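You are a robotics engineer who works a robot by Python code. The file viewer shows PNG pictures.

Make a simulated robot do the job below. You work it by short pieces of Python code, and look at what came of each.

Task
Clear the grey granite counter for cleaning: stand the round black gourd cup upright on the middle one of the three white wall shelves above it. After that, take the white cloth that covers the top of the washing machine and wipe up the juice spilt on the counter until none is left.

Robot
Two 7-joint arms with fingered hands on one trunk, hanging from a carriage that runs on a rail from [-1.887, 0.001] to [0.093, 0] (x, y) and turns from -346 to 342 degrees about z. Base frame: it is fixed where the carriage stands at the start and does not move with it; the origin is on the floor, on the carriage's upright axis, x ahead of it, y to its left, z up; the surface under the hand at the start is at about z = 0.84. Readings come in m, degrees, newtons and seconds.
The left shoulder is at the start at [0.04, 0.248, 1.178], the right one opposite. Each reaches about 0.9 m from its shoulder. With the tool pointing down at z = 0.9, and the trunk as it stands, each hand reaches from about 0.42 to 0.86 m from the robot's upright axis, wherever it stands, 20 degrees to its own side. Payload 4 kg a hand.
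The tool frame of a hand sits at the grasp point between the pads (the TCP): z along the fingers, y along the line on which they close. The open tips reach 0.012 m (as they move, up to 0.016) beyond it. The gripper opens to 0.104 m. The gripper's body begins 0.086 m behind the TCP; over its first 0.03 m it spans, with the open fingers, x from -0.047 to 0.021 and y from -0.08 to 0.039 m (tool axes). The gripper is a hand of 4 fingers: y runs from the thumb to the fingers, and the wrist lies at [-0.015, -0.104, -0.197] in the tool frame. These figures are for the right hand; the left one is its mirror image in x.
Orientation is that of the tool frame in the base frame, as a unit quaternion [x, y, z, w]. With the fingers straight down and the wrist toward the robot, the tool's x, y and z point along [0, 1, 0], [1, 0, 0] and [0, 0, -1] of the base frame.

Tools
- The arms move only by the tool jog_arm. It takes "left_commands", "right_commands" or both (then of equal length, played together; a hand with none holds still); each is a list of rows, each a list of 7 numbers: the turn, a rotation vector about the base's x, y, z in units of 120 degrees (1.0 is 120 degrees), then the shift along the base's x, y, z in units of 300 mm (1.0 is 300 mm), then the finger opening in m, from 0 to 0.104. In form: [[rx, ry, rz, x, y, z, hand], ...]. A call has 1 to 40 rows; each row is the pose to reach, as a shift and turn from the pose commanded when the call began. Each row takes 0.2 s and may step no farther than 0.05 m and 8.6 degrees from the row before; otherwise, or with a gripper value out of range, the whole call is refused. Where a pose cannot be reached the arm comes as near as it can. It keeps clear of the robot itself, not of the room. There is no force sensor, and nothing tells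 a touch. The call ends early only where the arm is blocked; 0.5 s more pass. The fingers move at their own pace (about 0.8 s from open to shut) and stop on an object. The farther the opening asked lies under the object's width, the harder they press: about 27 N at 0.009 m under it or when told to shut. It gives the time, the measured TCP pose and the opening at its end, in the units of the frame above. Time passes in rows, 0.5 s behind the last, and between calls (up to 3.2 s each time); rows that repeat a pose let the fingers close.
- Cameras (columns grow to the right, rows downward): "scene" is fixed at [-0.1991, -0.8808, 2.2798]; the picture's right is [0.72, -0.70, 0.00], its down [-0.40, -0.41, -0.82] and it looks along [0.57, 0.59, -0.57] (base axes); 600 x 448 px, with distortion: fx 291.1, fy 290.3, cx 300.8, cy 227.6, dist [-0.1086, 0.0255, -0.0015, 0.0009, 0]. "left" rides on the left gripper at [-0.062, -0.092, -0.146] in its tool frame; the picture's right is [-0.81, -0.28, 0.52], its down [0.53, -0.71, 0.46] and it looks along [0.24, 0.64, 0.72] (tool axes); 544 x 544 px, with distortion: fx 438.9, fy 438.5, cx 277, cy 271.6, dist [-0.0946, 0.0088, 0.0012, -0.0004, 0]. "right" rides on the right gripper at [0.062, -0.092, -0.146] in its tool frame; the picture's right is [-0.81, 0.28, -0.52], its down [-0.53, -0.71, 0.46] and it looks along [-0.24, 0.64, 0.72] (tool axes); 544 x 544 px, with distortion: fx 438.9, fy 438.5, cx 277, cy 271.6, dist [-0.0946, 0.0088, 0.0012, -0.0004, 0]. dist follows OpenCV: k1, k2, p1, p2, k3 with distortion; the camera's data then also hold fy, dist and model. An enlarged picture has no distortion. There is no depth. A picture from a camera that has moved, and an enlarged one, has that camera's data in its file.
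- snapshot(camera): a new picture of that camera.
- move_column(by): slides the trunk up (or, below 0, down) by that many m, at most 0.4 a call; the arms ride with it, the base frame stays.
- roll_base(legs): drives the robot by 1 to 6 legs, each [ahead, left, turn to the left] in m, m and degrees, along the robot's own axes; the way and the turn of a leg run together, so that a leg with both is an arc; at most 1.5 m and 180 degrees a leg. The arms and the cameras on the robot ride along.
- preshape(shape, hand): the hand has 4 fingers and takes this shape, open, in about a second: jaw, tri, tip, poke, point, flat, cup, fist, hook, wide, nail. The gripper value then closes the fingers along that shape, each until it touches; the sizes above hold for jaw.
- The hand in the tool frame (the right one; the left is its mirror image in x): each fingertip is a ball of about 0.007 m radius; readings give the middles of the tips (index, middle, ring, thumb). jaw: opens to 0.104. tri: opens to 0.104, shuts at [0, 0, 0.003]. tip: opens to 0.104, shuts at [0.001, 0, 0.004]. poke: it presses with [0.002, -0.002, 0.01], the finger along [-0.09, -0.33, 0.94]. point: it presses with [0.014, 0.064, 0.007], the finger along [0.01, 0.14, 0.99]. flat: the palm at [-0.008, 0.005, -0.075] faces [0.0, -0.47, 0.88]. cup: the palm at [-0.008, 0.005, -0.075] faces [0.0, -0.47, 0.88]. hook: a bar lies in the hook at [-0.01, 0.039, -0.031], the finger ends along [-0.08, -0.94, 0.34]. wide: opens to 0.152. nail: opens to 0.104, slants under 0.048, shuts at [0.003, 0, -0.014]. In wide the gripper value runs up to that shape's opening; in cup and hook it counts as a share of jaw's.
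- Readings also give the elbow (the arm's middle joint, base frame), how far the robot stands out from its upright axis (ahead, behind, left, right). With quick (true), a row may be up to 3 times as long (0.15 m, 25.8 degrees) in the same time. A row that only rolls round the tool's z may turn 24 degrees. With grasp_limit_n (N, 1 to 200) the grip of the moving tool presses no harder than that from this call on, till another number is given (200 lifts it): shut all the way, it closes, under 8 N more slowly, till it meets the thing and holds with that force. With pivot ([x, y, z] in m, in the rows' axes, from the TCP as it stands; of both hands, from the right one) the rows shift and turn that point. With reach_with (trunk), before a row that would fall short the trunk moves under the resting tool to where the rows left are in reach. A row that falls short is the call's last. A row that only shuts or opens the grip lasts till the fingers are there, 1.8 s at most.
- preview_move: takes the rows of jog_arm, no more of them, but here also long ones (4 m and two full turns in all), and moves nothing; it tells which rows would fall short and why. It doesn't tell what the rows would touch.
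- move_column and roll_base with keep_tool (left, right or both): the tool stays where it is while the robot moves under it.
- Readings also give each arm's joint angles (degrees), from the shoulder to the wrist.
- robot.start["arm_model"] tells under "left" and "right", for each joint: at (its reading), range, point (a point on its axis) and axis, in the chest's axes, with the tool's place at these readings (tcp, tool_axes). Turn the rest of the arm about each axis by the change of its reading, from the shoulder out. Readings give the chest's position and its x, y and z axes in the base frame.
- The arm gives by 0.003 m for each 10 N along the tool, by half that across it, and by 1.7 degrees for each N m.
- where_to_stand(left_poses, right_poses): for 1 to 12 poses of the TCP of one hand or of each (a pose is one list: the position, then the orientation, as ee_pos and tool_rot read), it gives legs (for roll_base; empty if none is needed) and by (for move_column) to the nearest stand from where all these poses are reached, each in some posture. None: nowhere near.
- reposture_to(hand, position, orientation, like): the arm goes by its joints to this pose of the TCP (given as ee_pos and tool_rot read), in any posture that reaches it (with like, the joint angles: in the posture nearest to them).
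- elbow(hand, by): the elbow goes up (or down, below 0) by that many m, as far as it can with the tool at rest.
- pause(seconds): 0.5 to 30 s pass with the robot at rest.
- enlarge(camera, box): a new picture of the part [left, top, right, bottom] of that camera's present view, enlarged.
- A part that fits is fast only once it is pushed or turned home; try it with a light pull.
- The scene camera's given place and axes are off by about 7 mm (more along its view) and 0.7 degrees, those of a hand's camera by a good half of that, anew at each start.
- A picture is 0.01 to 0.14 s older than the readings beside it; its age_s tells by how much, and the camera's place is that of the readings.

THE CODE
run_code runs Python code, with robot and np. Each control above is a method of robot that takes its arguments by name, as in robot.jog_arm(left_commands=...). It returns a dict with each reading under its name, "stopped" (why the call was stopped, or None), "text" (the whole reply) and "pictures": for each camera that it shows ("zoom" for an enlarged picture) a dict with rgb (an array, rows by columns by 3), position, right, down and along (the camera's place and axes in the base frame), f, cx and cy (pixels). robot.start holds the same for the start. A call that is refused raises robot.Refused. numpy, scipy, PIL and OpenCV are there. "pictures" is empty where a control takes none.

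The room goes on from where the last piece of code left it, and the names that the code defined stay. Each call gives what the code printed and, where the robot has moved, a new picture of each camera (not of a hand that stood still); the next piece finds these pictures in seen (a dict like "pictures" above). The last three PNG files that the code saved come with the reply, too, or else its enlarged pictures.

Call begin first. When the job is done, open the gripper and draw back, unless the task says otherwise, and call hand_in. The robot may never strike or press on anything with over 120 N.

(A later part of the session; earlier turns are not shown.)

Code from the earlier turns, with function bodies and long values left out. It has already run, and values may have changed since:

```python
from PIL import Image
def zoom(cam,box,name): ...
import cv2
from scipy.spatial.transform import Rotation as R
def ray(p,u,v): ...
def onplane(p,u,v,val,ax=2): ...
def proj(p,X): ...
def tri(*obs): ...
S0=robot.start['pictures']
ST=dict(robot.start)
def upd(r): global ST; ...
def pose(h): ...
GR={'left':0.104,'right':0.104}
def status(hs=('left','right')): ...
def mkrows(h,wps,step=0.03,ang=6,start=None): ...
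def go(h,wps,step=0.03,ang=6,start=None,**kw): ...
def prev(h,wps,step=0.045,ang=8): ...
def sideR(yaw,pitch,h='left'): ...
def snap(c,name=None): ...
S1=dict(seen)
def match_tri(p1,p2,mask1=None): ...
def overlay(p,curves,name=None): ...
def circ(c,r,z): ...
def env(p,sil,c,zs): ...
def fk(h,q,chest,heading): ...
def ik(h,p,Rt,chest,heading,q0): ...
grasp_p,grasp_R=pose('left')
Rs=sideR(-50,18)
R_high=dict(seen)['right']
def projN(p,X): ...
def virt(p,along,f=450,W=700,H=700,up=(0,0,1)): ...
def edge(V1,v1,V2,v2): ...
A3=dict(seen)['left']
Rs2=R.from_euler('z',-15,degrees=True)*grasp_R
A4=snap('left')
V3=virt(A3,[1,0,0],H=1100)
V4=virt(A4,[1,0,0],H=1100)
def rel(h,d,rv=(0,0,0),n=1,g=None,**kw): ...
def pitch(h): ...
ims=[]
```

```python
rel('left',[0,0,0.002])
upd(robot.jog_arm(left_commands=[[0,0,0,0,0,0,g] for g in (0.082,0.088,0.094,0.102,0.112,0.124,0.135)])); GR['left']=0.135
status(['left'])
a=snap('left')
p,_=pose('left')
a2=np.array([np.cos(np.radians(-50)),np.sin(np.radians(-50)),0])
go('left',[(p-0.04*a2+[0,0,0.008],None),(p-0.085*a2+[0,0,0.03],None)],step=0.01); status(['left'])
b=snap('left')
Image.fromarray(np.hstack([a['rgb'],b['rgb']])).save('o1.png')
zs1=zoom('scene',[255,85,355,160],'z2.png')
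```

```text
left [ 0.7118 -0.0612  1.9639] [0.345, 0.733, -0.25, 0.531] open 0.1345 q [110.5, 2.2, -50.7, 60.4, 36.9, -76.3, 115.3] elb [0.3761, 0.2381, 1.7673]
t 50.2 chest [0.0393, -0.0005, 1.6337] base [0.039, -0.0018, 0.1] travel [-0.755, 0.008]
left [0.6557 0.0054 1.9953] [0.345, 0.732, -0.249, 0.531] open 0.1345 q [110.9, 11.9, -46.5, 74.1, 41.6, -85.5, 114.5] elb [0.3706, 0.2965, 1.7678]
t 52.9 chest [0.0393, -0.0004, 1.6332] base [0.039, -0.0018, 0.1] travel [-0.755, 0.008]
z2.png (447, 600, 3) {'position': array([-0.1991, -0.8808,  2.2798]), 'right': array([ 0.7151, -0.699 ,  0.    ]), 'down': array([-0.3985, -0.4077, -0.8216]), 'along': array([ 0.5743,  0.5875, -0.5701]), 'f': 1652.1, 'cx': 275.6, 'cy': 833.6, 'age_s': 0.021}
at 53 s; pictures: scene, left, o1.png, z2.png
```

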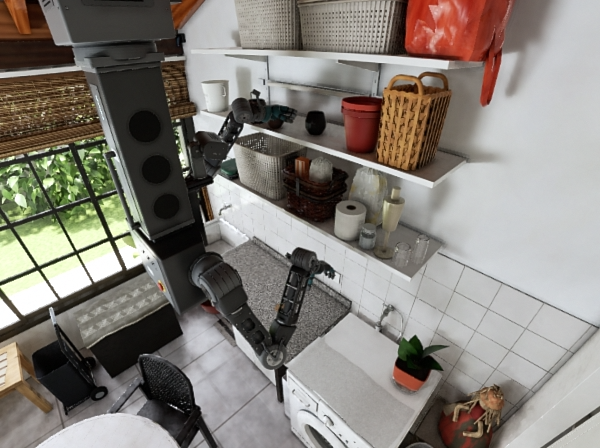

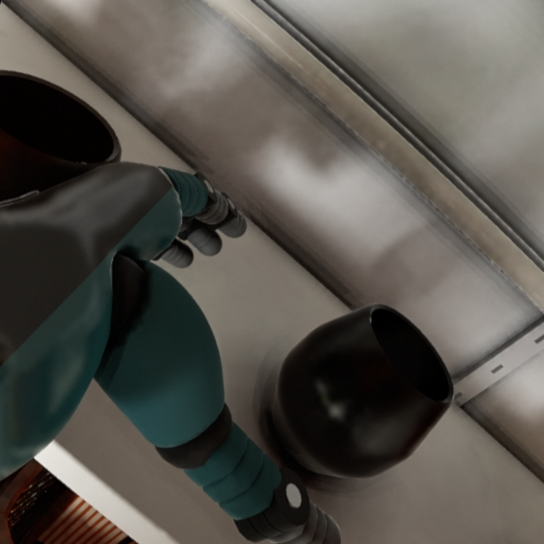

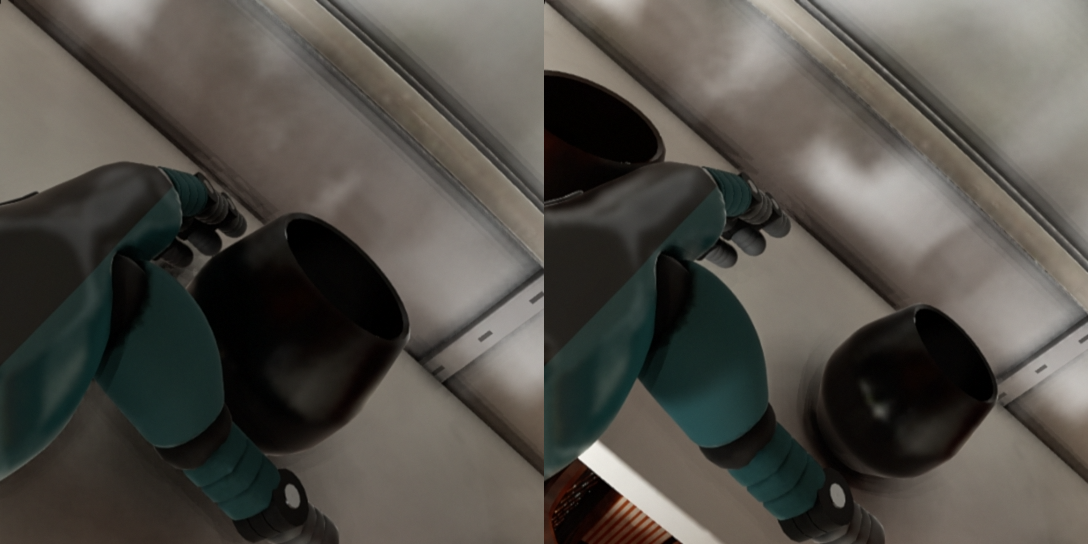

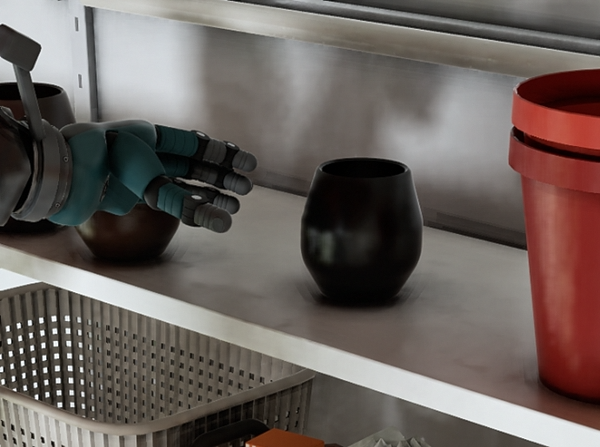

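```python
go('left',[([0.625,-0.02,2.005],None)],step=0.012)
upd(robot.roll_base(legs=[[-0.19,0,0]])); status()
A5=snap('left','a1.png')
go('left',[([0.43,0.03,1.85],Rs),([0.42,0.12,1.60],Rs),([0.42,0.18,1.50],sideR(-35,25))],step=0.03); status(['left'])
zs1=zoom('scene',[180,30,400,230],'z2b.png')
```

```text
left [ 0.4339 -0.0224  2.0041] [0.344, 0.733, -0.25, 0.531] open 0.1345 q [113.0, 9.2, -46.4, 75.4, 41.0, -89.3, 117.3] elb [0.1774, 0.2788, 1.7807]
right [ 0.2773 -0.3193  1.4157] [0.706, 0.708, 0.0, 0.0] open 0.1038 q [6.0, 25.0, 11.6, 138.2, 28.7, -107.0, 11.7] elb [-0.0515, -0.392, 1.3463]
t 55.7 chest [-0.1515, -0.0011, 1.633] base [-0.1507, 0.001, -0.0] travel [-0.755, 0.008]
left [0.4198 0.1795 1.4999] [0.254, 0.804, -0.16, 0.514] open 0.1345 q [45.9, 56.6, -55.3, 132.1, 3.9, -76.5, 146.2] elb [0.0434, 0.5059, 1.5074]
t 60.5 chest [-0.1539, -0.0002, 1.6334] base [-0.1548, 0.0017, -0.2] travel [-0.755, 0.008]
z2b.png (447, 600, 3) {'position': array([-0.1991, -0.8808,  2.2798]), 'right': array([ 0.7151, -0.699 ,  0.    ]), 'down': array([-0.3985, -0.4077, -0.8216]), 'along': array([ 0.5743,  0.5875, -0.5701]), 'f': 607.9, 'cx': 325.2, 'cy': 441.4, 'age_s': 0.039}
at 61 s; pictures: scene, right, left, a1.png, z2b.png
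```

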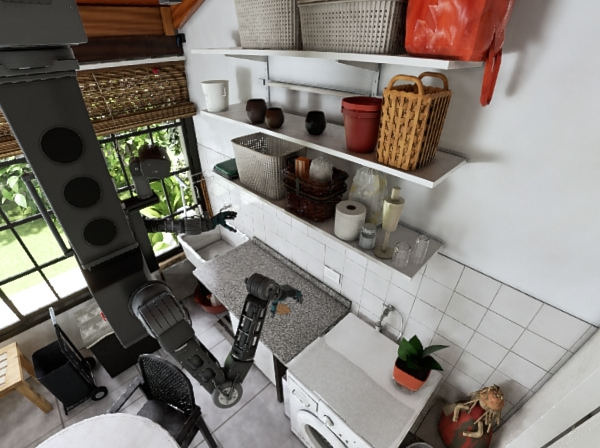

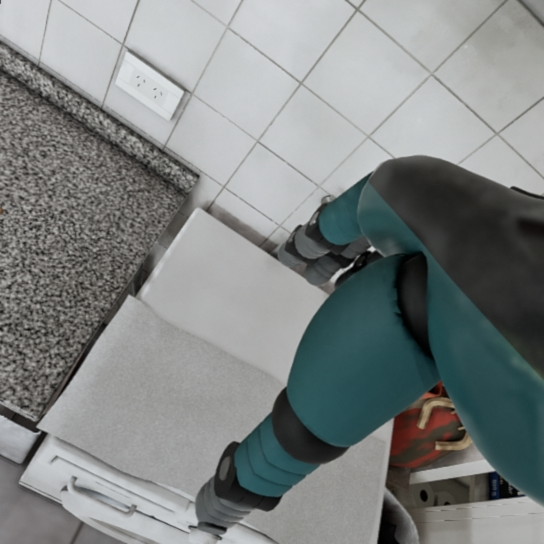

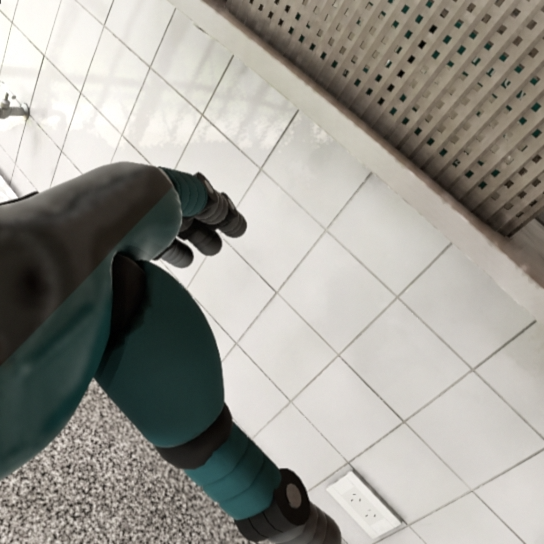

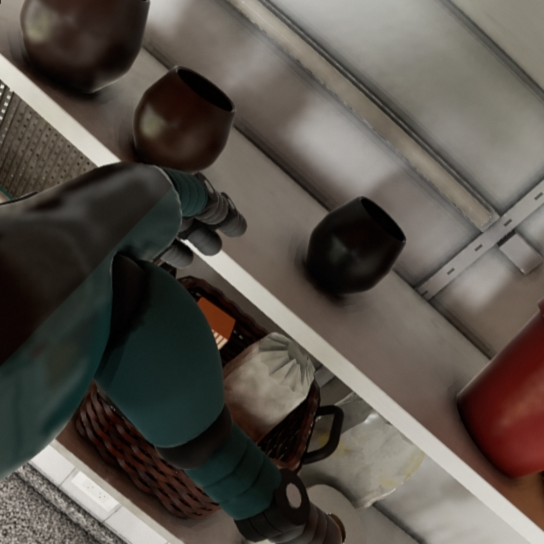

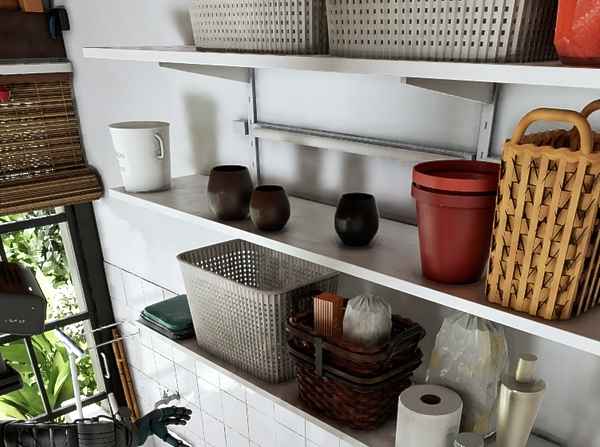

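```python
Rd=R.from_matrix(np.array([[0,1,0],[1,0,0],[0,0,-1]],float).T)
def downR(yaw=0,lean=0): return R.from_euler('z',yaw,degrees=True)*R.from_euler('y',lean,degrees=True)*Rd
upd(robot.preshape(shape='jaw',hand='left')); GR['left']=0.104
go('left',[([0.40,0.42,1.33],downR(0,10))],step=0.03); status(['left'])
B1=snap('left')
def ortho(p,xr,yr,z,res=0.001):
    xs=np.arange(xr[1],xr[0],-res);ys=np.arange(yr[1],yr[0],-res)
    Y,X=np.meshgrid(ys,xs)
    u,v=projN(p,np.stack([X,Y,np.full_like(X,z)],-1))
    return cv2.remap(p['rgb'],u,v,cv2.INTER_CUBIC)
def grid(im,xr,yr,res,st=0.1):
    im=im.copy()
    for x in np.arange(np.ceil(xr[0]/st)*st,xr[1],st):
        v=int(round((xr[1]-x)/res)); cv2.line(im,(0,v),(12,v),(255,0,0),1); cv2.putText(im,'%.2f'%x,(14,v+4),0,0.4,(255,0,0),1)
        for y in np.arange(np.ceil(yr[0]/st)*st,yr[1],st):
            cv2.drawMarker(im,(int(round((yr[1]-y)/res)),v),(255,0,0),cv2.MARKER_CROSS,5)
    for y in np.arange(np.ceil(yr[0]/st)*st,yr[1],st):
        u=int(round((yr[1]-y)/res)); cv2.putText(im,'%.2f'%y,(u-14,12),0,0.4,(255,0,0),1)
    return im
def og(p,xr,yr,z,res=0.001,name=None,st=0.1):
    im=grid(ortho(p,xr,yr,z,res),xr,yr,res,st)
    if name: Image.fromarray(im).save(name)
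    return im
_=og(B1,(0.25,0.95),(-0.3,0.85),0.838,0.0012,'o1.png')
zs2=zoom('scene',[185,225,365,375],'z1.png')
_=og(R_high,(0.2,0.95),(-0.95,0.1),0.84,0.0012,'o2.png')
```

```text
left [0.4015 0.4211 1.3298] [0.704, 0.704, -0.064, -0.062] open 0.0967 q [57.4, 72.1, -64.9, 97.5, 67.8, -60.7, 27.3] elb [-0.0018, 0.5486, 1.5783]
t 64.9 chest [-0.1531, 0.0001, 1.6346] base [-0.1548, 0.0017, -0.2] travel [-0.755, 0.008]
z1.png (447, 600, 3) {'position': array([-0.1991, -0.8808,  2.2798]), 'right': array([ 0.7151, -0.699 ,  0.    ]), 'down': array([-0.3985, -0.4077, -0.8216]), 'along': array([ 0.5743,  0.5875, -0.5701]), 'f': 824.1, 'cx': 378.1, 'cy': 7.2, 'age_s': 0.023}
at 66 s; pictures: scene, left, o1.png, z1.png, o2.png
```

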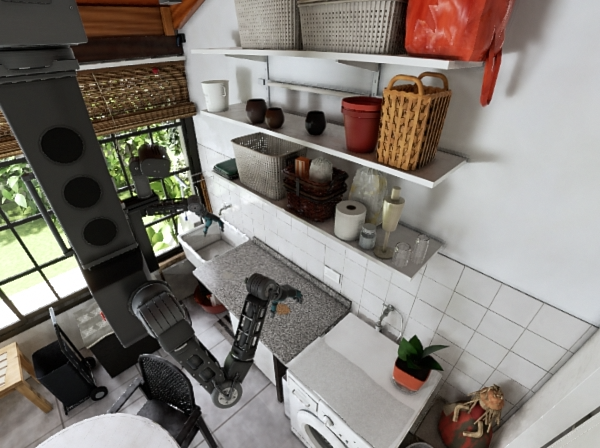

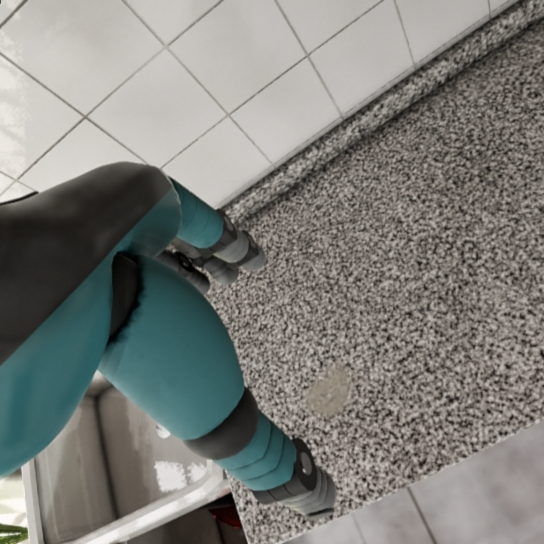

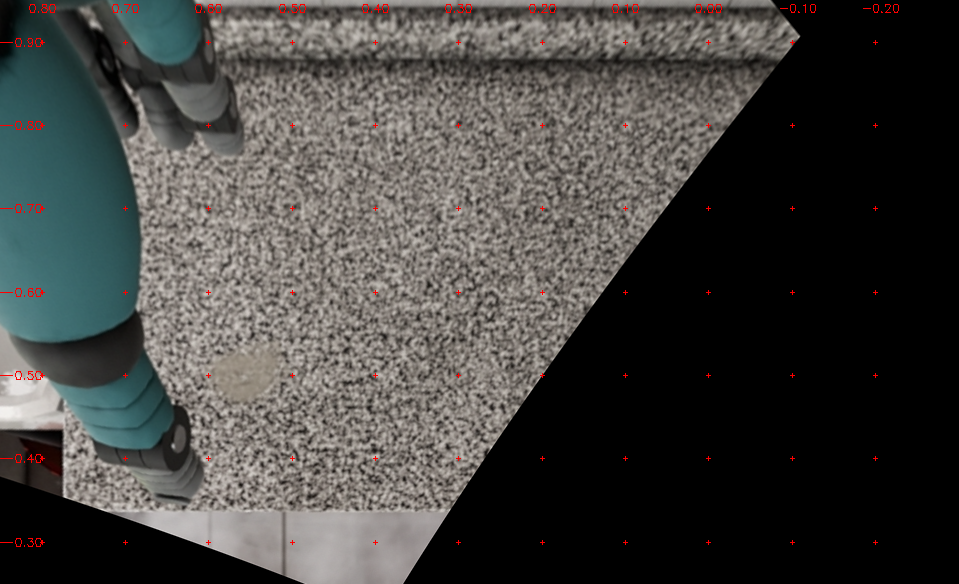

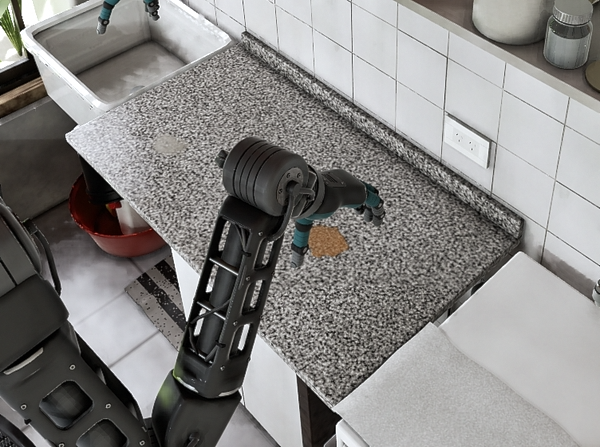

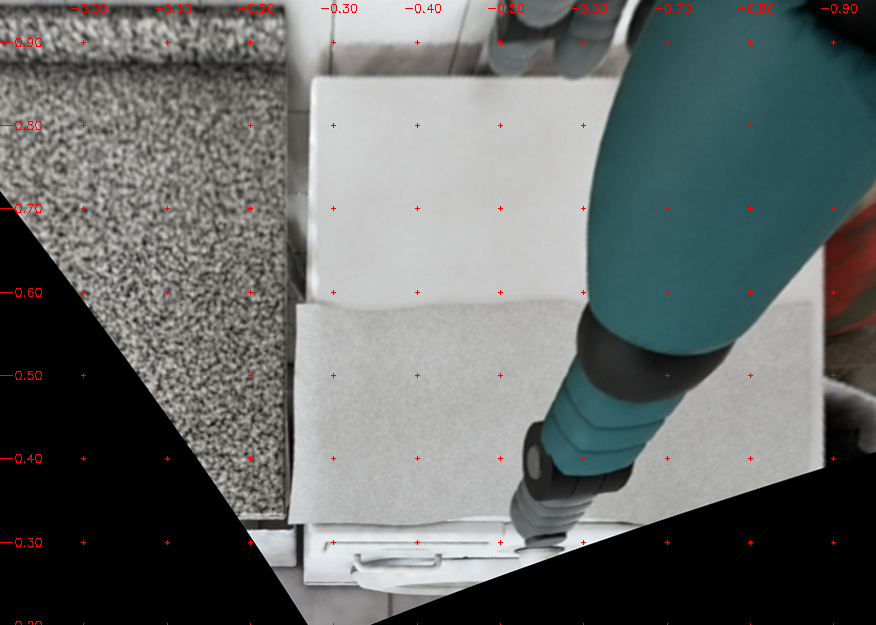

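```python
upd(robot.move_column(by=-0.29)); upd(robot.roll_base(legs=[[0.12,0,0]]))
go('left',[([0.44,0.59,1.0],downR(10,5))],step=0.03); status()
B2=snap('left')
u=proj(B2,[0.5,0.555,0.838]);print(u)
zp=zoom('left',[int(u[0]-110),int(u[1]-110),int(u[0]+110),int(u[1]+110)],'z1.png')
_=og(S0['left'],(0.45,0.72),(-0.06,0.2),0.838,0.0005,'o1.png',0.05)
zs3=zoom('scene',[210,255,260,292],'z2.png')
```

```text
left [0.4384 0.5886 0.9996] [0.643, 0.764, -0.035, -0.028] open 0.0967 q [46.4, 92.4, -69.2, 94.5, 79.2, -36.4, 19.2] elb [0.029, 0.5733, 1.3425]
right [ 0.3981 -0.3205  1.1257] [0.706, 0.708, 0.0, 0.0] open 0.1038 q [6.0, 25.0, 11.6, 138.2, 28.6, -107.0, 11.6] elb [0.0679, -0.3919, 1.0554]
t 76.6 chest [-0.0325, 0.0002, 1.3426] base [-0.0318, -0.003, 0.3] travel [-0.466, 0.297]
[410.7509 314.7343]
z1.png (544, 544, 3) {'position': array([0.3722, 0.5176, 1.1545]), 'right': array([-0.1772, -0.8536, -0.4898]), 'down': array([-0.8305,  0.3967, -0.391 ]), 'along': array([ 0.5281,  0.3376, -0.7792]), 'f': 1035.2, 'cx': -54.3, 'cy': 167.2, 'age_s': 0.023}
z2.png (447, 600, 3) {'position': array([-0.1991, -0.8808,  2.2798]), 'right': array([ 0.7151, -0.699 ,  0.    ]), 'down': array([-0.3985, -0.4077, -0.8216]), 'along': array([ 0.5743,  0.5875, -0.5701]), 'f': 3395.0, 'cx': 1077.7, 'cy': -321.0, 'age_s': 0.047}
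at 77 s; pictures: scene, right, left, z1.png, o1.png, z2.png
```

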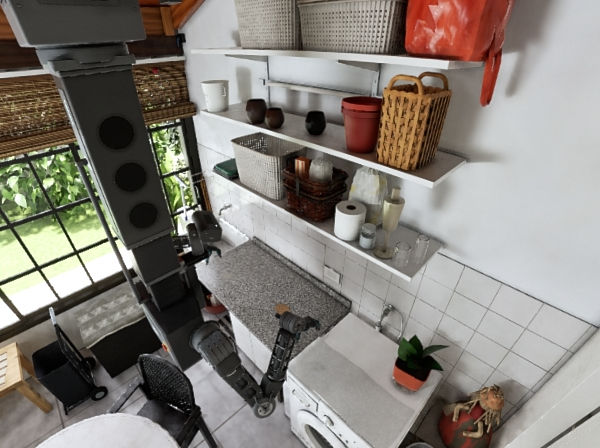

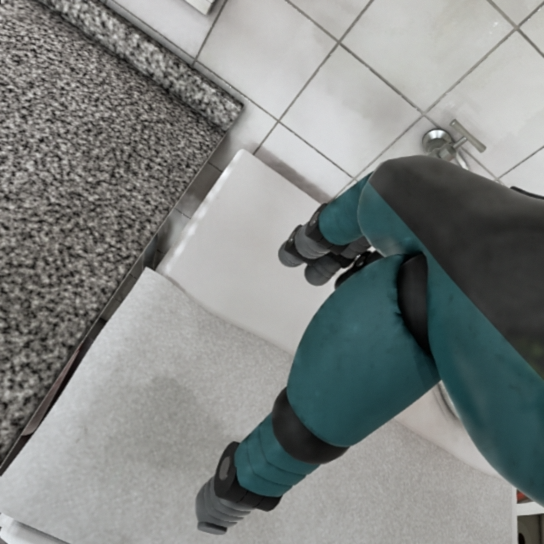

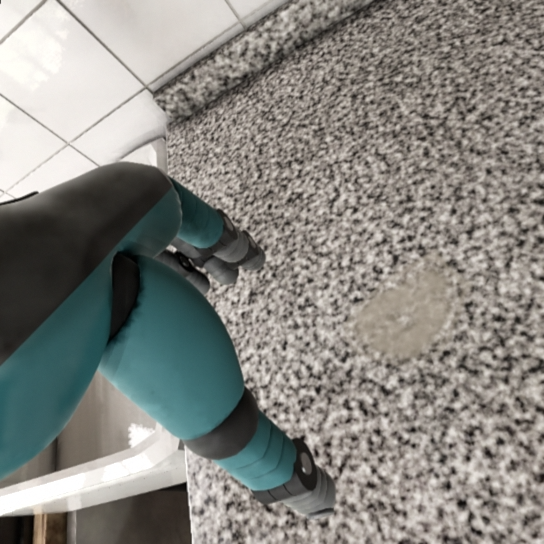

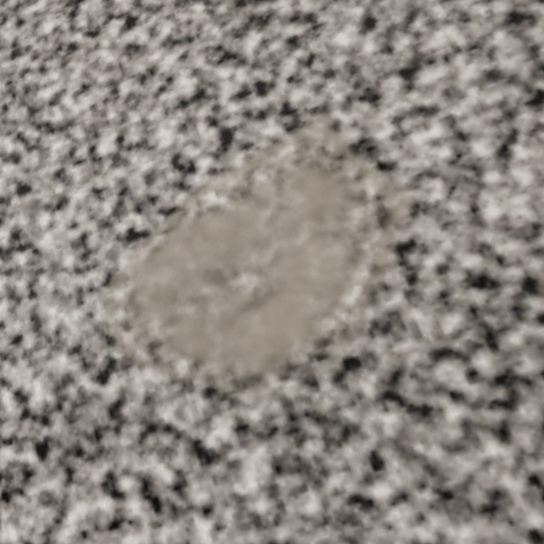

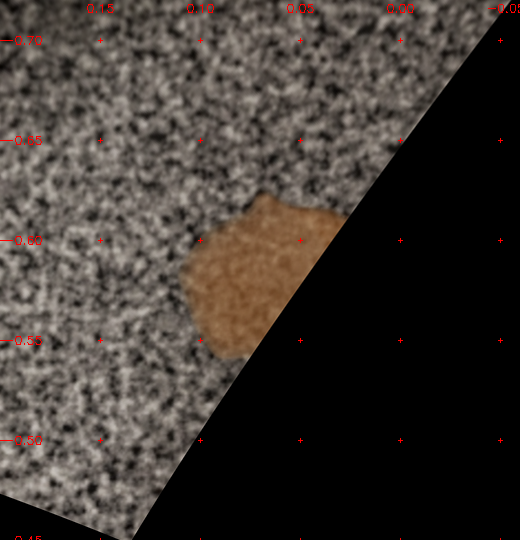

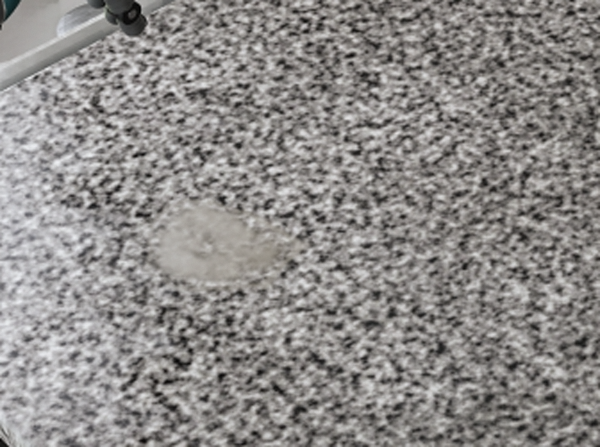

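```python
Rn=dict(seen)['right']
print('corner',tri((S0['right'],228,386),(S1['right'],158,427),(Rn,147,267),(R_high,130,296)))
print('washer corner',tri((S0['right'],329,179),(S1['right'],260,247),(Rn,243,149),(R_high,198,208)))
o=match_tri(S1['right'],Rn); 
if len(o):
    c=o[(o[:,0]<0.8)&(o[:,1]>-0.22)]; print(len(c),np.median(c[:,2]))
    c=o[(o[:,0]<0.6)&(o[:,1]<-0.26)]; print(len(c),c[:,:3])
go('left',[([0.44,0.45,1.08],downR(0,5)),([0.46,0.27,1.10],downR(-30,5))],step=0.03)
upd(robot.elbow(hand='left',by=-0.15)); status()
B3=snap('left')
_=og(B3,(0.35,0.85),(-0.2,0.3),0.838,0.001,'o1.png',0.05)
_=og(Rn,(0.25,0.7),(-0.9,-0.15),0.85,0.001,'o2.png',0.1)
```

```text
corner (array([ 0.5741, -0.2577,  0.8594]), [0.0008842677081168846, 0.0007691905730432795, 0.0017757232025664477, 0.001743739716625254])
washer corner (array([ 0.8383, -0.2774,  0.8601]), [0.0014965858506909094, 0.001211200690553097, 0.0014904178723807962, 0.0002934166047068799])
958 0.8307825794198547
0 []
left [0.4609 0.2745 1.0996] [0.865, 0.5, -0.018, -0.037] open 0.0967 q [21.7, 48.3, -13.0, 119.4, 57.4, -86.7, 3.9] elb [0.1189, 0.4881, 1.1463]
right [ 0.3981 -0.3201  1.1257] [0.706, 0.708, 0.0, 0.0] open 0.1038 q [6.1, 25.0, 11.6, 138.2, 28.7, -107.0, 11.7] elb [0.0693, -0.3914, 1.0584]
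t 84.7 chest [-0.0325, 0.0005, 1.3423] base [-0.0318, -0.003, 0.3] travel [-0.466, 0.297]
at 85 s; pictures: scene, left, o1.png, o2.png
```

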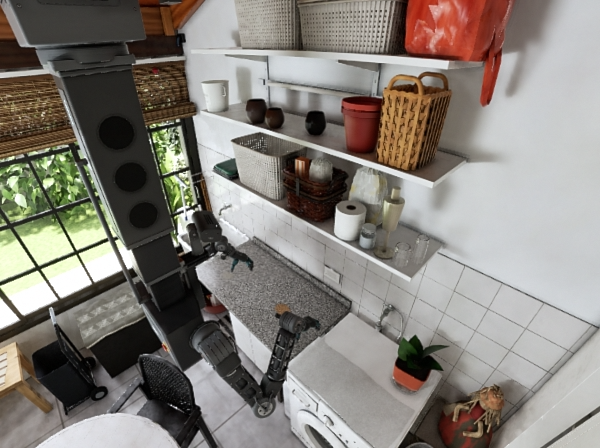

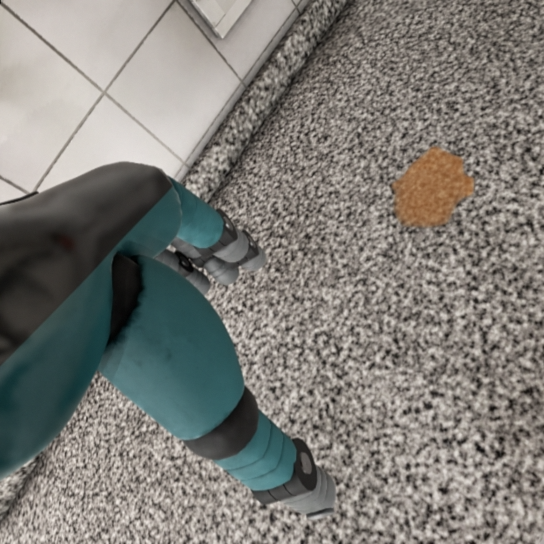

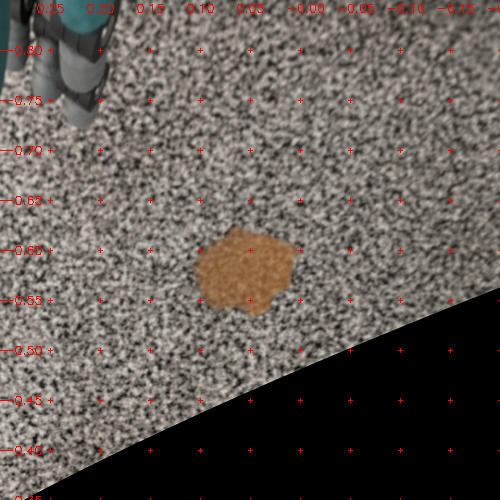

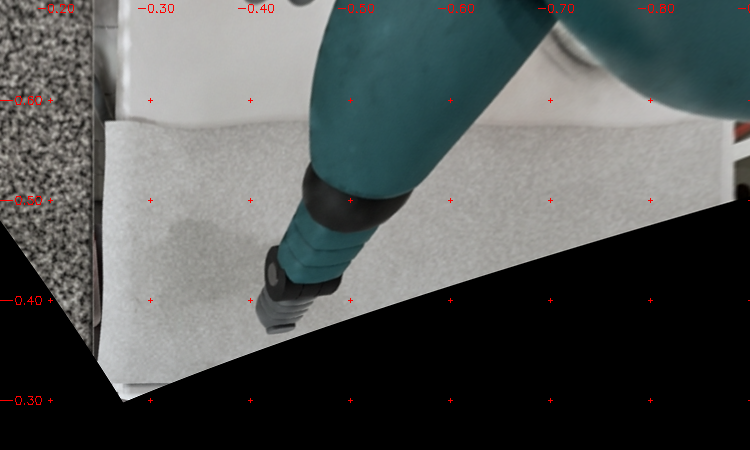

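```python
go('right',[([0.445,-0.38,0.98],Rd),([0.445,-0.38,0.895],Rd)],step=0.025); status(['right'])
zc=pose('right')[0][2]
for i in range(5):
    rel('right',[0,0,-0.003]); zc-=0.003
    print(round(zc,4),pose('right')[0],ST['right_tool_rot'],ST['right_fingertips'])
zs3=zoom('scene',[280,325,370,392],'z2.png')
```

```text
right [ 0.4468 -0.3804  0.894 ] [0.706, 0.708, 0.0, 0.0] open 0.1038 q [-8.4, 20.3, 10.7, 109.1, 24.0, -66.3, -3.2] elb [-0.0058, -0.3678, 1.0418]
t 89.3 chest [-0.0325, 0.0003, 1.3423] base [-0.0318, -0.003, 0.3] travel [-0.466, 0.297]
0.891 [ 0.4456 -0.3814  0.8927] [0.706, 0.708, 0.0, 0.0] [[0.0066, 0.0582, 0.002], [-0.0102, 0.0588, 0.0035], [-0.028, 0.0597, 0.0009], [0.0002, -0.0587, 0.0017]]
0.888 [ 0.446  -0.3813  0.8895] [0.706, 0.708, 0.0, 0.0] [[0.0066, 0.0582, 0.002], [-0.0102, 0.0588, 0.0035], [-0.028, 0.0597, 0.0009], [0.0002, -0.0587, 0.0017]]
0.885 [ 0.4458 -0.381   0.8857] [0.706, 0.708, 0.0, 0.0] [[0.0066, 0.0582, 0.002], [-0.0102, 0.0588, 0.0035], [-0.028, 0.0597, 0.0009], [0.0002, -0.0587, 0.0017]]
0.882 [ 0.4459 -0.3793  0.8828] [0.706, 0.708, 0.0, 0.0] [[0.0066, 0.0582, 0.002], [-0.0102, 0.0588, 0.0035], [-0.028, 0.0597, 0.0009], [0.0002, -0.0587, 0.0017]]
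0.879 [ 0.4457 -0.3798  0.8804] [0.706, 0.708, 0.0, 0.0] [[0.0066, 0.0582, 0.002], [-0.0102, 0.0588, 0.0035], [-0.028, 0.0597, 0.0009], [0.0002, -0.0587, 0.0017]]
z2.png (447, 600, 3) {'position': array([-0.1991, -0.8808,  2.2798]), 'right': array([ 0.7151, -0.699 ,  0.    ]), 'down': array([-0.3985, -0.4077, -0.8216]), 'along': array([ 0.5743,  0.5875, -0.5701]), 'f': 1778.7, 'cx': 145.8, 'cy': -605.8, 'age_s': 0.035}
at 92 s; pictures: scene, right, z2.png
```

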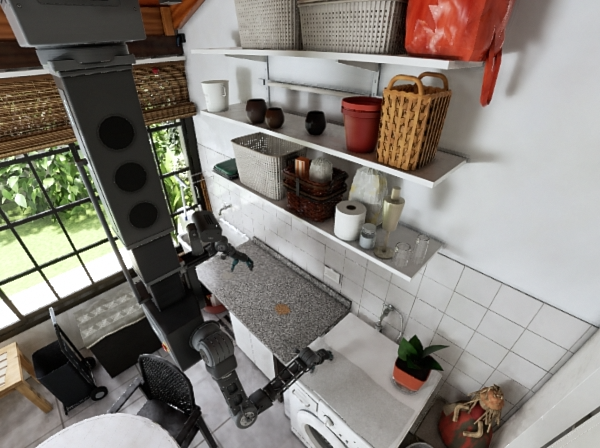

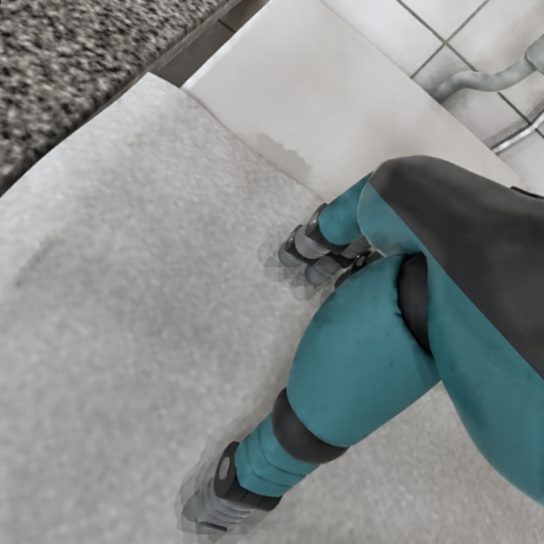

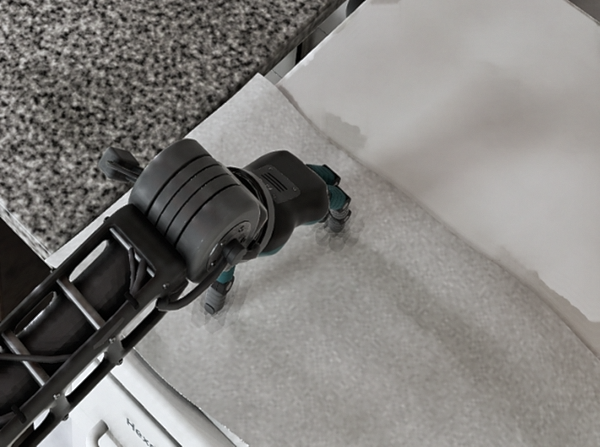

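```python
zc=0.880
ft0=np.array(ST['right_fingertips'])
for i in range(8):
    rel('right',[0,0,-0.002]); zc-=0.002
    d=np.array(ST['right_fingertips'])-ft0
    print(round(zc,4),pose('right')[0],ST['right_tool_rot'],np.round(d[:,1:]*1000,1).tolist())
    if pose('right')[0][2]-zc>0.0028 or np.abs(d).max()>0.001: break
zs3=zoom('scene',[295,340,345,377],'z2.png')
```

```text
0.878 [ 0.4439 -0.381   0.878 ] [0.706, 0.708, 0.0, 0.0] [[0.0, 0.0], [0.0, 0.0], [0.0, 0.0], [0.0, 0.0]]
0.876 [ 0.4451 -0.3799  0.8776] [0.706, 0.708, 0.001, 0.001] [[0.0, 0.0], [0.0, 0.0], [0.0, 0.0], [0.0, 0.0]]
0.874 [ 0.4471 -0.382   0.8774] [0.706, 0.708, 0.002, 0.004] [[0.0, 0.0], [0.0, 0.0], [0.0, 0.0], [0.0, 0.0]]
z2.png (447, 600, 3) {'position': array([-0.1991, -0.8808,  2.2798]), 'right': array([ 0.7151, -0.699 ,  0.    ]), 'down': array([-0.3985, -0.4077, -0.8216]), 'along': array([ 0.5743,  0.5875, -0.5701]), 'f': 3239.8, 'cx': 80.1, 'cy': -1278.1, 'age_s': 0.019}
at 95 s; pictures: scene, right, z2.png
```

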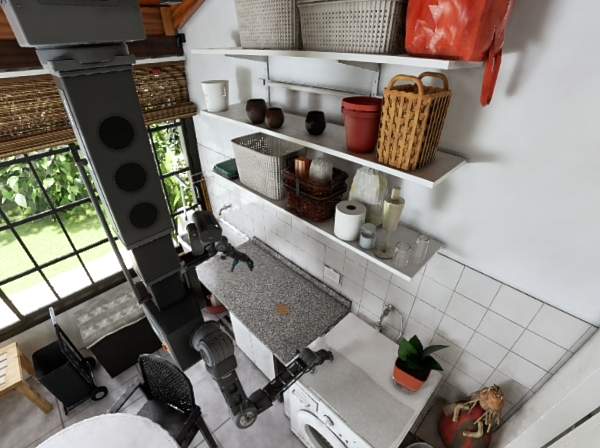

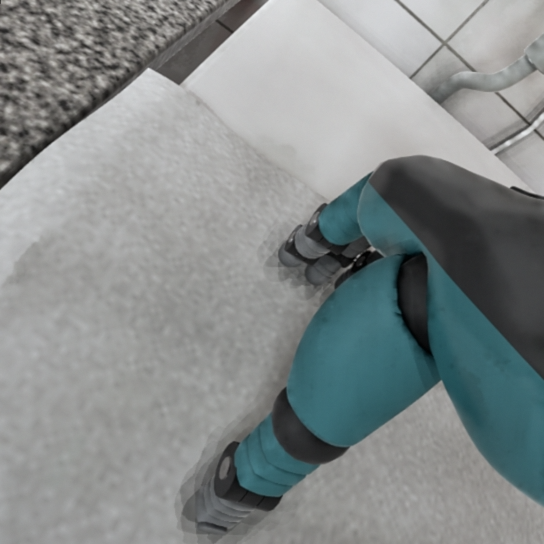

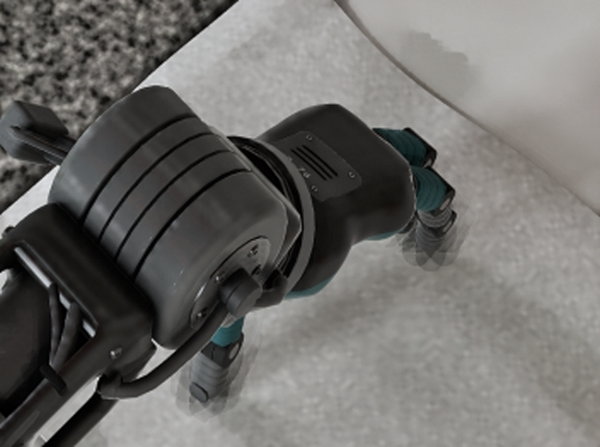

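```python
gs=list(np.linspace(0.099,0.0,21))+[0,0]
rows=[[0,0,0,0,0,float(min(1,(i+1)/6)*0.002/0.3),float(g)] for i,g in enumerate(gs)]
upd(robot.jog_arm(right_commands=rows,grasp_limit_n=40)); GR['right']=0.0
status(['right']); print(ST['right_fingertips'])
zs3=zoom('scene',[285,330,365,390],'z2.png')
```

```text
right [ 0.4453 -0.3815  0.878 ] [0.706, 0.708, 0.001, 0.001] open 0.0079 q [-8.9, 19.8, 10.2, 106.9, 23.7, -63.4, -4.0] elb [-0.0089, -0.3614, 1.0416]
t 106.1 chest [-0.0307, -0.0009, 1.3431] base [-0.0318, -0.003, 0.3] travel [-0.466, 0.297]
[[0.0085, 0.0106, 0.0044], [-0.0102, 0.0101, 0.0037], [-0.0283, 0.0097, 0.0016], [0.0015, -0.003, -0.0001]]
z2.png (447, 600, 3) {'position': array([-0.1991, -0.8808,  2.2798]), 'right': array([ 0.7151, -0.699 ,  0.    ]), 'down': array([-0.3985, -0.4077, -0.8216]), 'along': array([ 0.5743,  0.5875, -0.5701]), 'f': 1983.0, 'cx': 128.4, 'cy': -710.4, 'age_s': 0.027}
at 106 s; pictures: scene, right, z2.png
```

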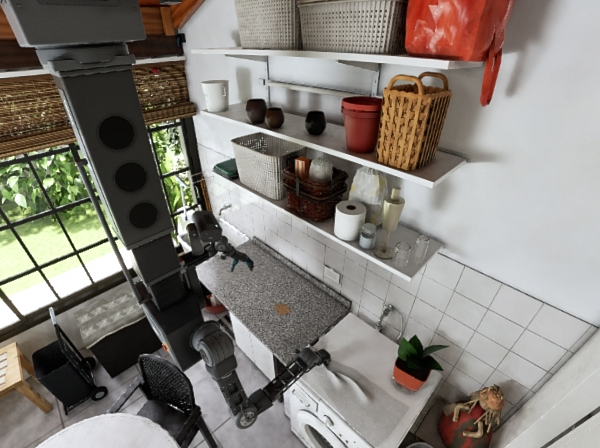

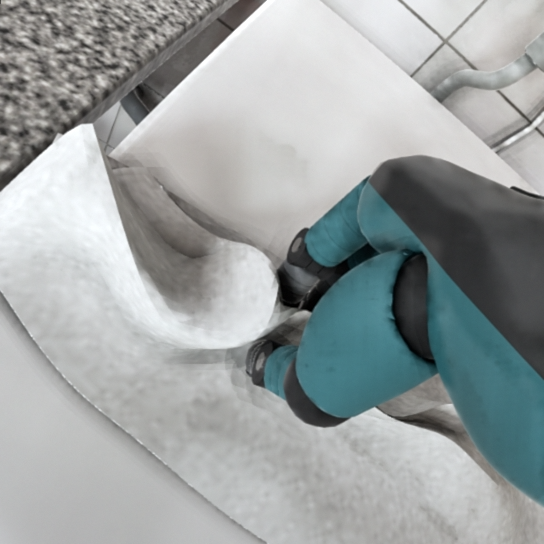

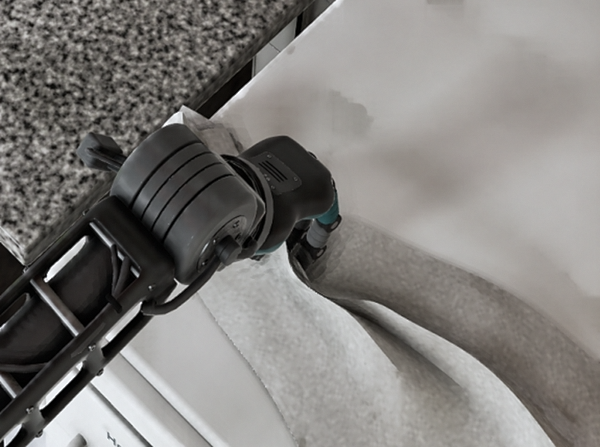

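```python
go('right',[([0.445,-0.38,0.94],Rd)],step=0.01); print(ST['right_opening'])
go('right',[([0.46,-0.27,0.99],Rd),([0.52,-0.12,0.99],Rd)],step=0.015); status(['right'])
zs3=zoom('scene',[255,280,415,400],'z2.png')
Lw=snap('left','a1.png')
```

```text
0.006
right [ 0.5192 -0.1207  0.9901] [0.71, 0.704, 0.001, -0.001] open 0.006 q [18.9, 12.4, -27.0, 107.3, 2.1, -85.7, 29.6] elb [0.1394, -0.3023, 1.0498]
t 114.7 chest [-0.0322, 0.0005, 1.3442] base [-0.0318, -0.003, 0.3] travel [-0.466, 0.297]
z2.png (447, 600, 3) {'position': array([-0.1991, -0.8808,  2.2798]), 'right': array([ 0.7151, -0.699 ,  0.    ]), 'down': array([-0.3985, -0.4077, -0.8216]), 'along': array([ 0.5743,  0.5875, -0.5701]), 'f': 998.5, 'cx': 175.3, 'cy': -181.3, 'age_s': 0.031}
at 115 s; pictures: scene, right, z2.png, a1.png
```

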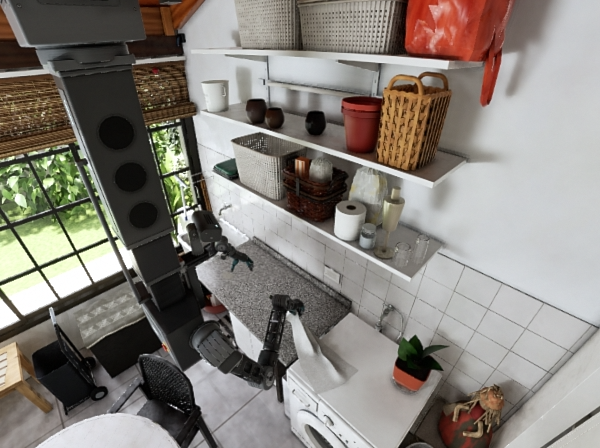

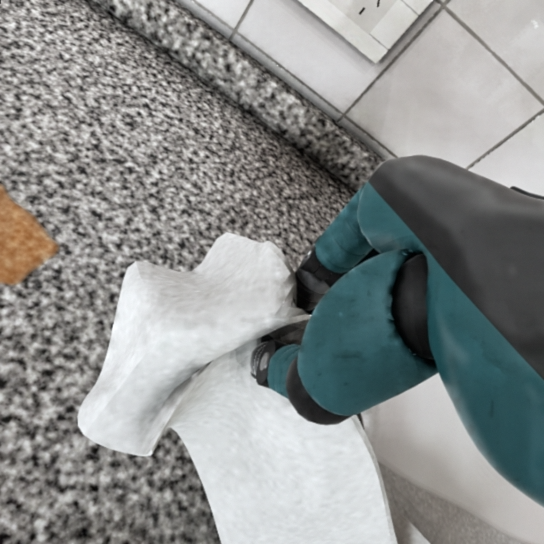

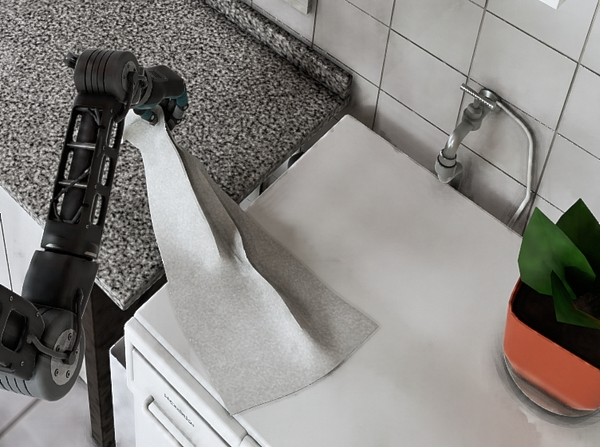

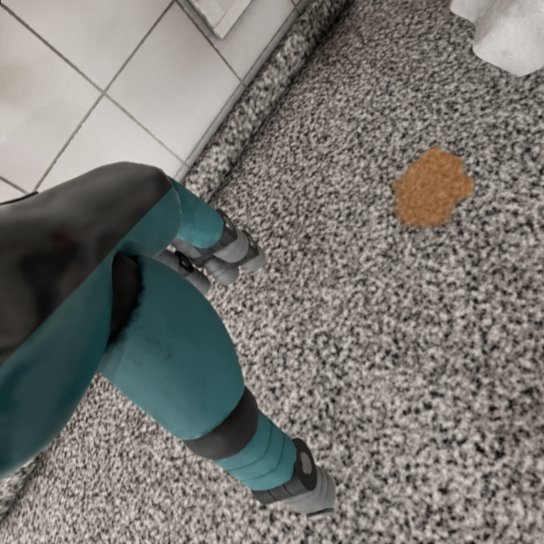

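```python
go('left',[([0.47,0.38,1.10],downR(-50,5))],step=0.03)
Lref=snap('left')
go('right',[([0.578,-0.07,0.93],Rd),([0.578,-0.05,0.868],Rd)],step=0.012); status(['right'])
zc=0.868
for i in range(10):
    rel('right',[0,0,-0.002]); zc-=0.002
    print(round(zc,4),pose('right')[0],ST['right_tool_rot'],ST['right_opening'])
    if pose('right')[0][2]-zc>0.003: break
Lw=snap('left','a1.png')
```

```text
right [ 0.5778 -0.0503  0.8689] [0.707, 0.707, -0.002, -0.001] open 0.006 q [31.6, 9.7, -46.1, 75.3, 3.2, -64.7, 45.4] elb [0.1927, -0.2784, 1.0809]
t 121.6 chest [-0.0317, -0.0002, 1.3429] base [-0.0318, -0.003, 0.3] travel [-0.466, 0.297]
0.866 [ 0.5802 -0.0508  0.8659] [0.707, 0.707, 0.0, -0.001] 0.006
0.864 [ 0.5794 -0.0509  0.8639] [0.707, 0.707, -0.002, -0.001] 0.006
0.862 [ 0.5786 -0.0501  0.8616] [0.707, 0.707, -0.002, -0.001] 0.006
0.86 [ 0.5774 -0.0502  0.8599] [0.707, 0.707, -0.002, -0.001] 0.006
0.858 [ 0.5793 -0.0501  0.8583] [0.707, 0.707, -0.002, -0.001] 0.006
0.856 [ 0.5794 -0.0503  0.8556] [0.707, 0.707, 0.0, -0.001] 0.006
0.854 [ 0.5787 -0.0508  0.8547] [0.707, 0.707, 0.0, -0.001] 0.006
0.852 [ 0.5787 -0.0507  0.8533] [0.706, 0.708, 0.0, 0.0] 0.006
0.85 [ 0.5797 -0.0504  0.8535] [0.706, 0.708, 0.0, 0.0] 0.0061
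at 127 s; pictures: scene, right, left, a1.png
```

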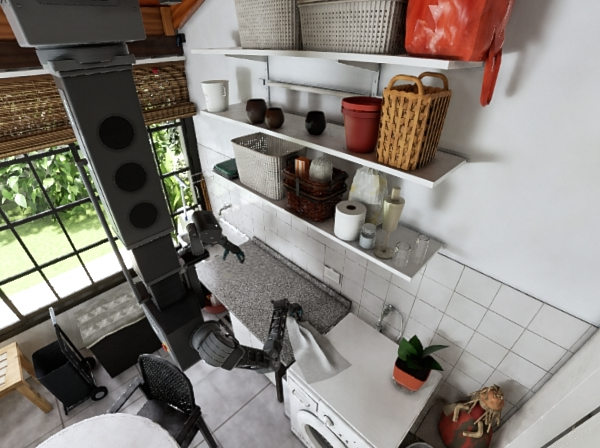

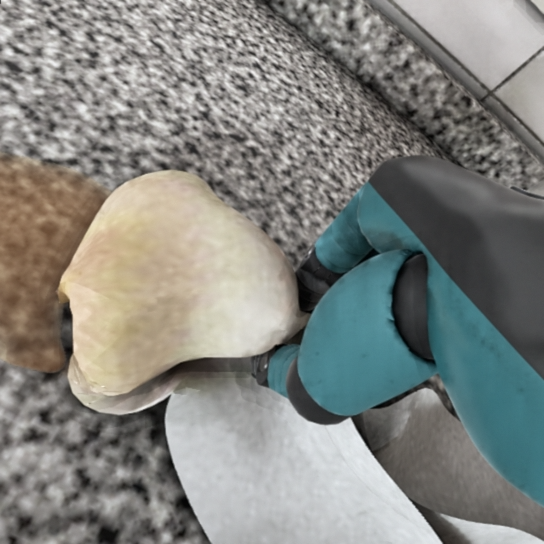

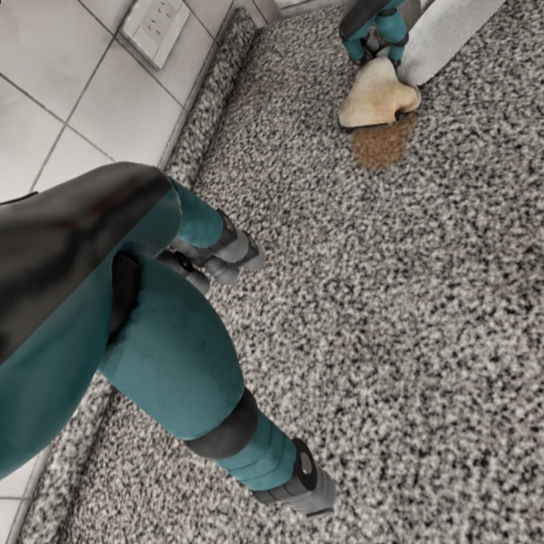

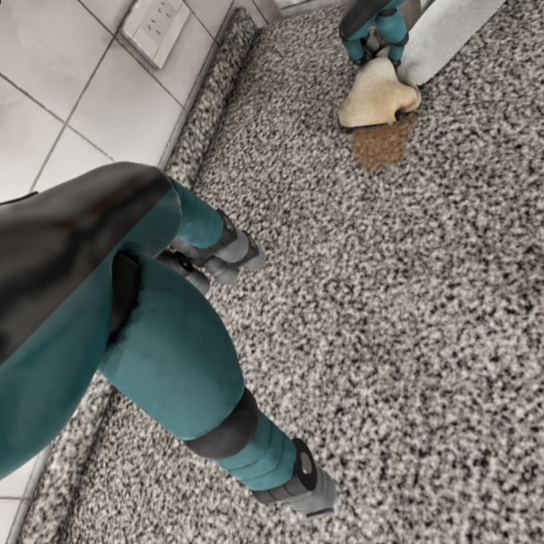

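```python
rel('right',[0,0,0.002])
rel('right',[0,0.10,0],n=18); status(['right'])
a=snap('left')
rel('right',[0,0.10,0],n=18); status(['right'])
b=snap('left')
Image.fromarray(np.hstack([a['rgb'],b['rgb']])).save('o1.png')
```

```text
right [0.5779 0.0494 0.8531] [0.706, 0.708, 0.0, 0.001] open 0.006 q [40.2, -1.6, -58.0, 58.8, 2.0, -62.0, 56.9] elb [0.2287, -0.2145, 1.1072]
t 133.6 chest [-0.0316, -0.0004, 1.3426] base [-0.0318, -0.003, 0.3] travel [-0.466, 0.297]
right [0.5792 0.1492 0.8531] [0.707, 0.707, -0.001, 0.0] open 0.006 q [55.7, -20.7, -83.0, 27.1, 20.8, -51.9, 69.9] elb [0.2514, -0.1044, 1.1834]
t 137.7 chest [-0.0316, -0.0004, 1.3443] base [-0.0318, -0.003, 0.3] travel [-0.466, 0.297]
at 138 s; pictures: scene, right, o1.png
```

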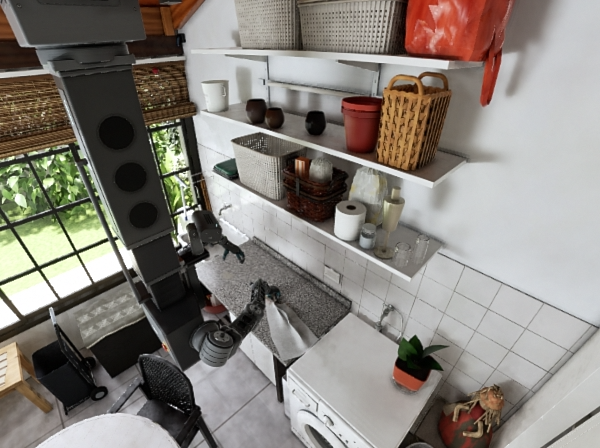

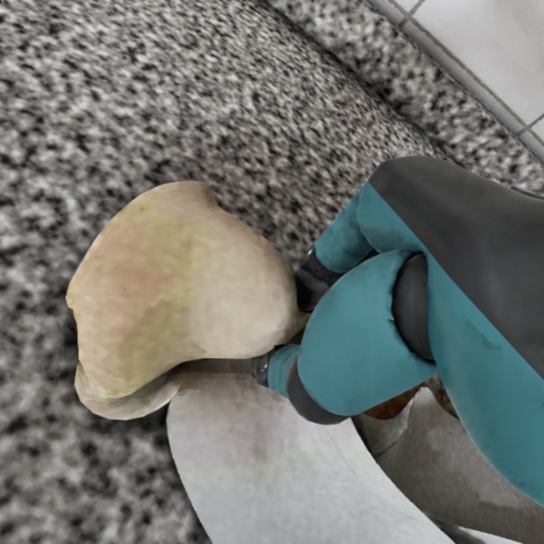

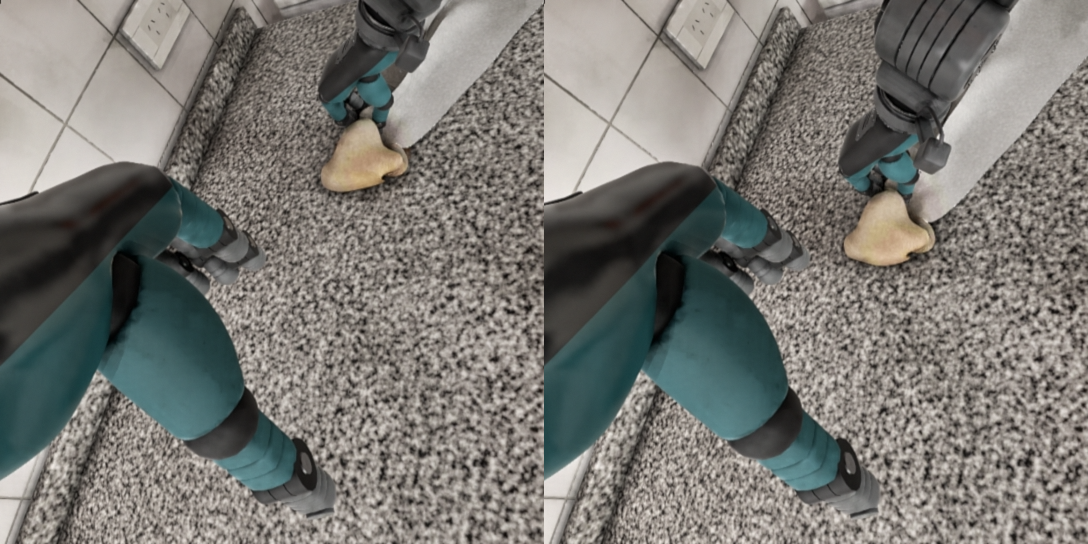

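```python
go('right',[([0.578,0.12,0.93],Rd),([0.578,0.0,1.05],Rd),([0.578,-0.10,1.05],Rd)],step=0.02)
upd(robot.roll_base(legs=[[0.08,0,0]],keep_tool='both')); upd(robot.move_column(by=-0.05,keep_tool='both')); status()
Lw=snap('left')
_=og(Lw,(0.4,0.8),(-0.15,0.35),0.839,0.0007,'o1.png',0.05)
zs3=zoom('scene',[235,265,375,370],'z2.png')
```

```text
left [0.4689 0.3804 1.0996] [0.939, 0.343, -0.014, -0.038] open 0.0967 q [1.5, 60.7, 17.0, 119.0, 86.1, -90.2, -26.0] elb [0.121, 0.5383, 1.1448]
right [ 0.5753 -0.1003  1.0483] [0.706, 0.708, 0.0, 0.0] open 0.0059 q [66.9, 40.6, -72.9, 116.3, 40.2, -86.6, 70.1] elb [0.336, -0.4369, 1.1997]
t 147.6 chest [0.0469, -0.0009, 1.2956] base [0.0471, 0.0005, -0.2] travel [-0.416, 0.347]
z2.png (447, 600, 3) {'position': array([-0.1991, -0.8808,  2.2798]), 'right': array([ 0.7151, -0.699 ,  0.    ]), 'down': array([-0.3985, -0.4077, -0.8216]), 'along': array([ 0.5743,  0.5875, -0.5701]), 'f': 1177.9, 'cx': 282.6, 'cy': -152.1, 'age_s': 0.041}
at 148 s; pictures: scene, right, o1.png, z2.png
```

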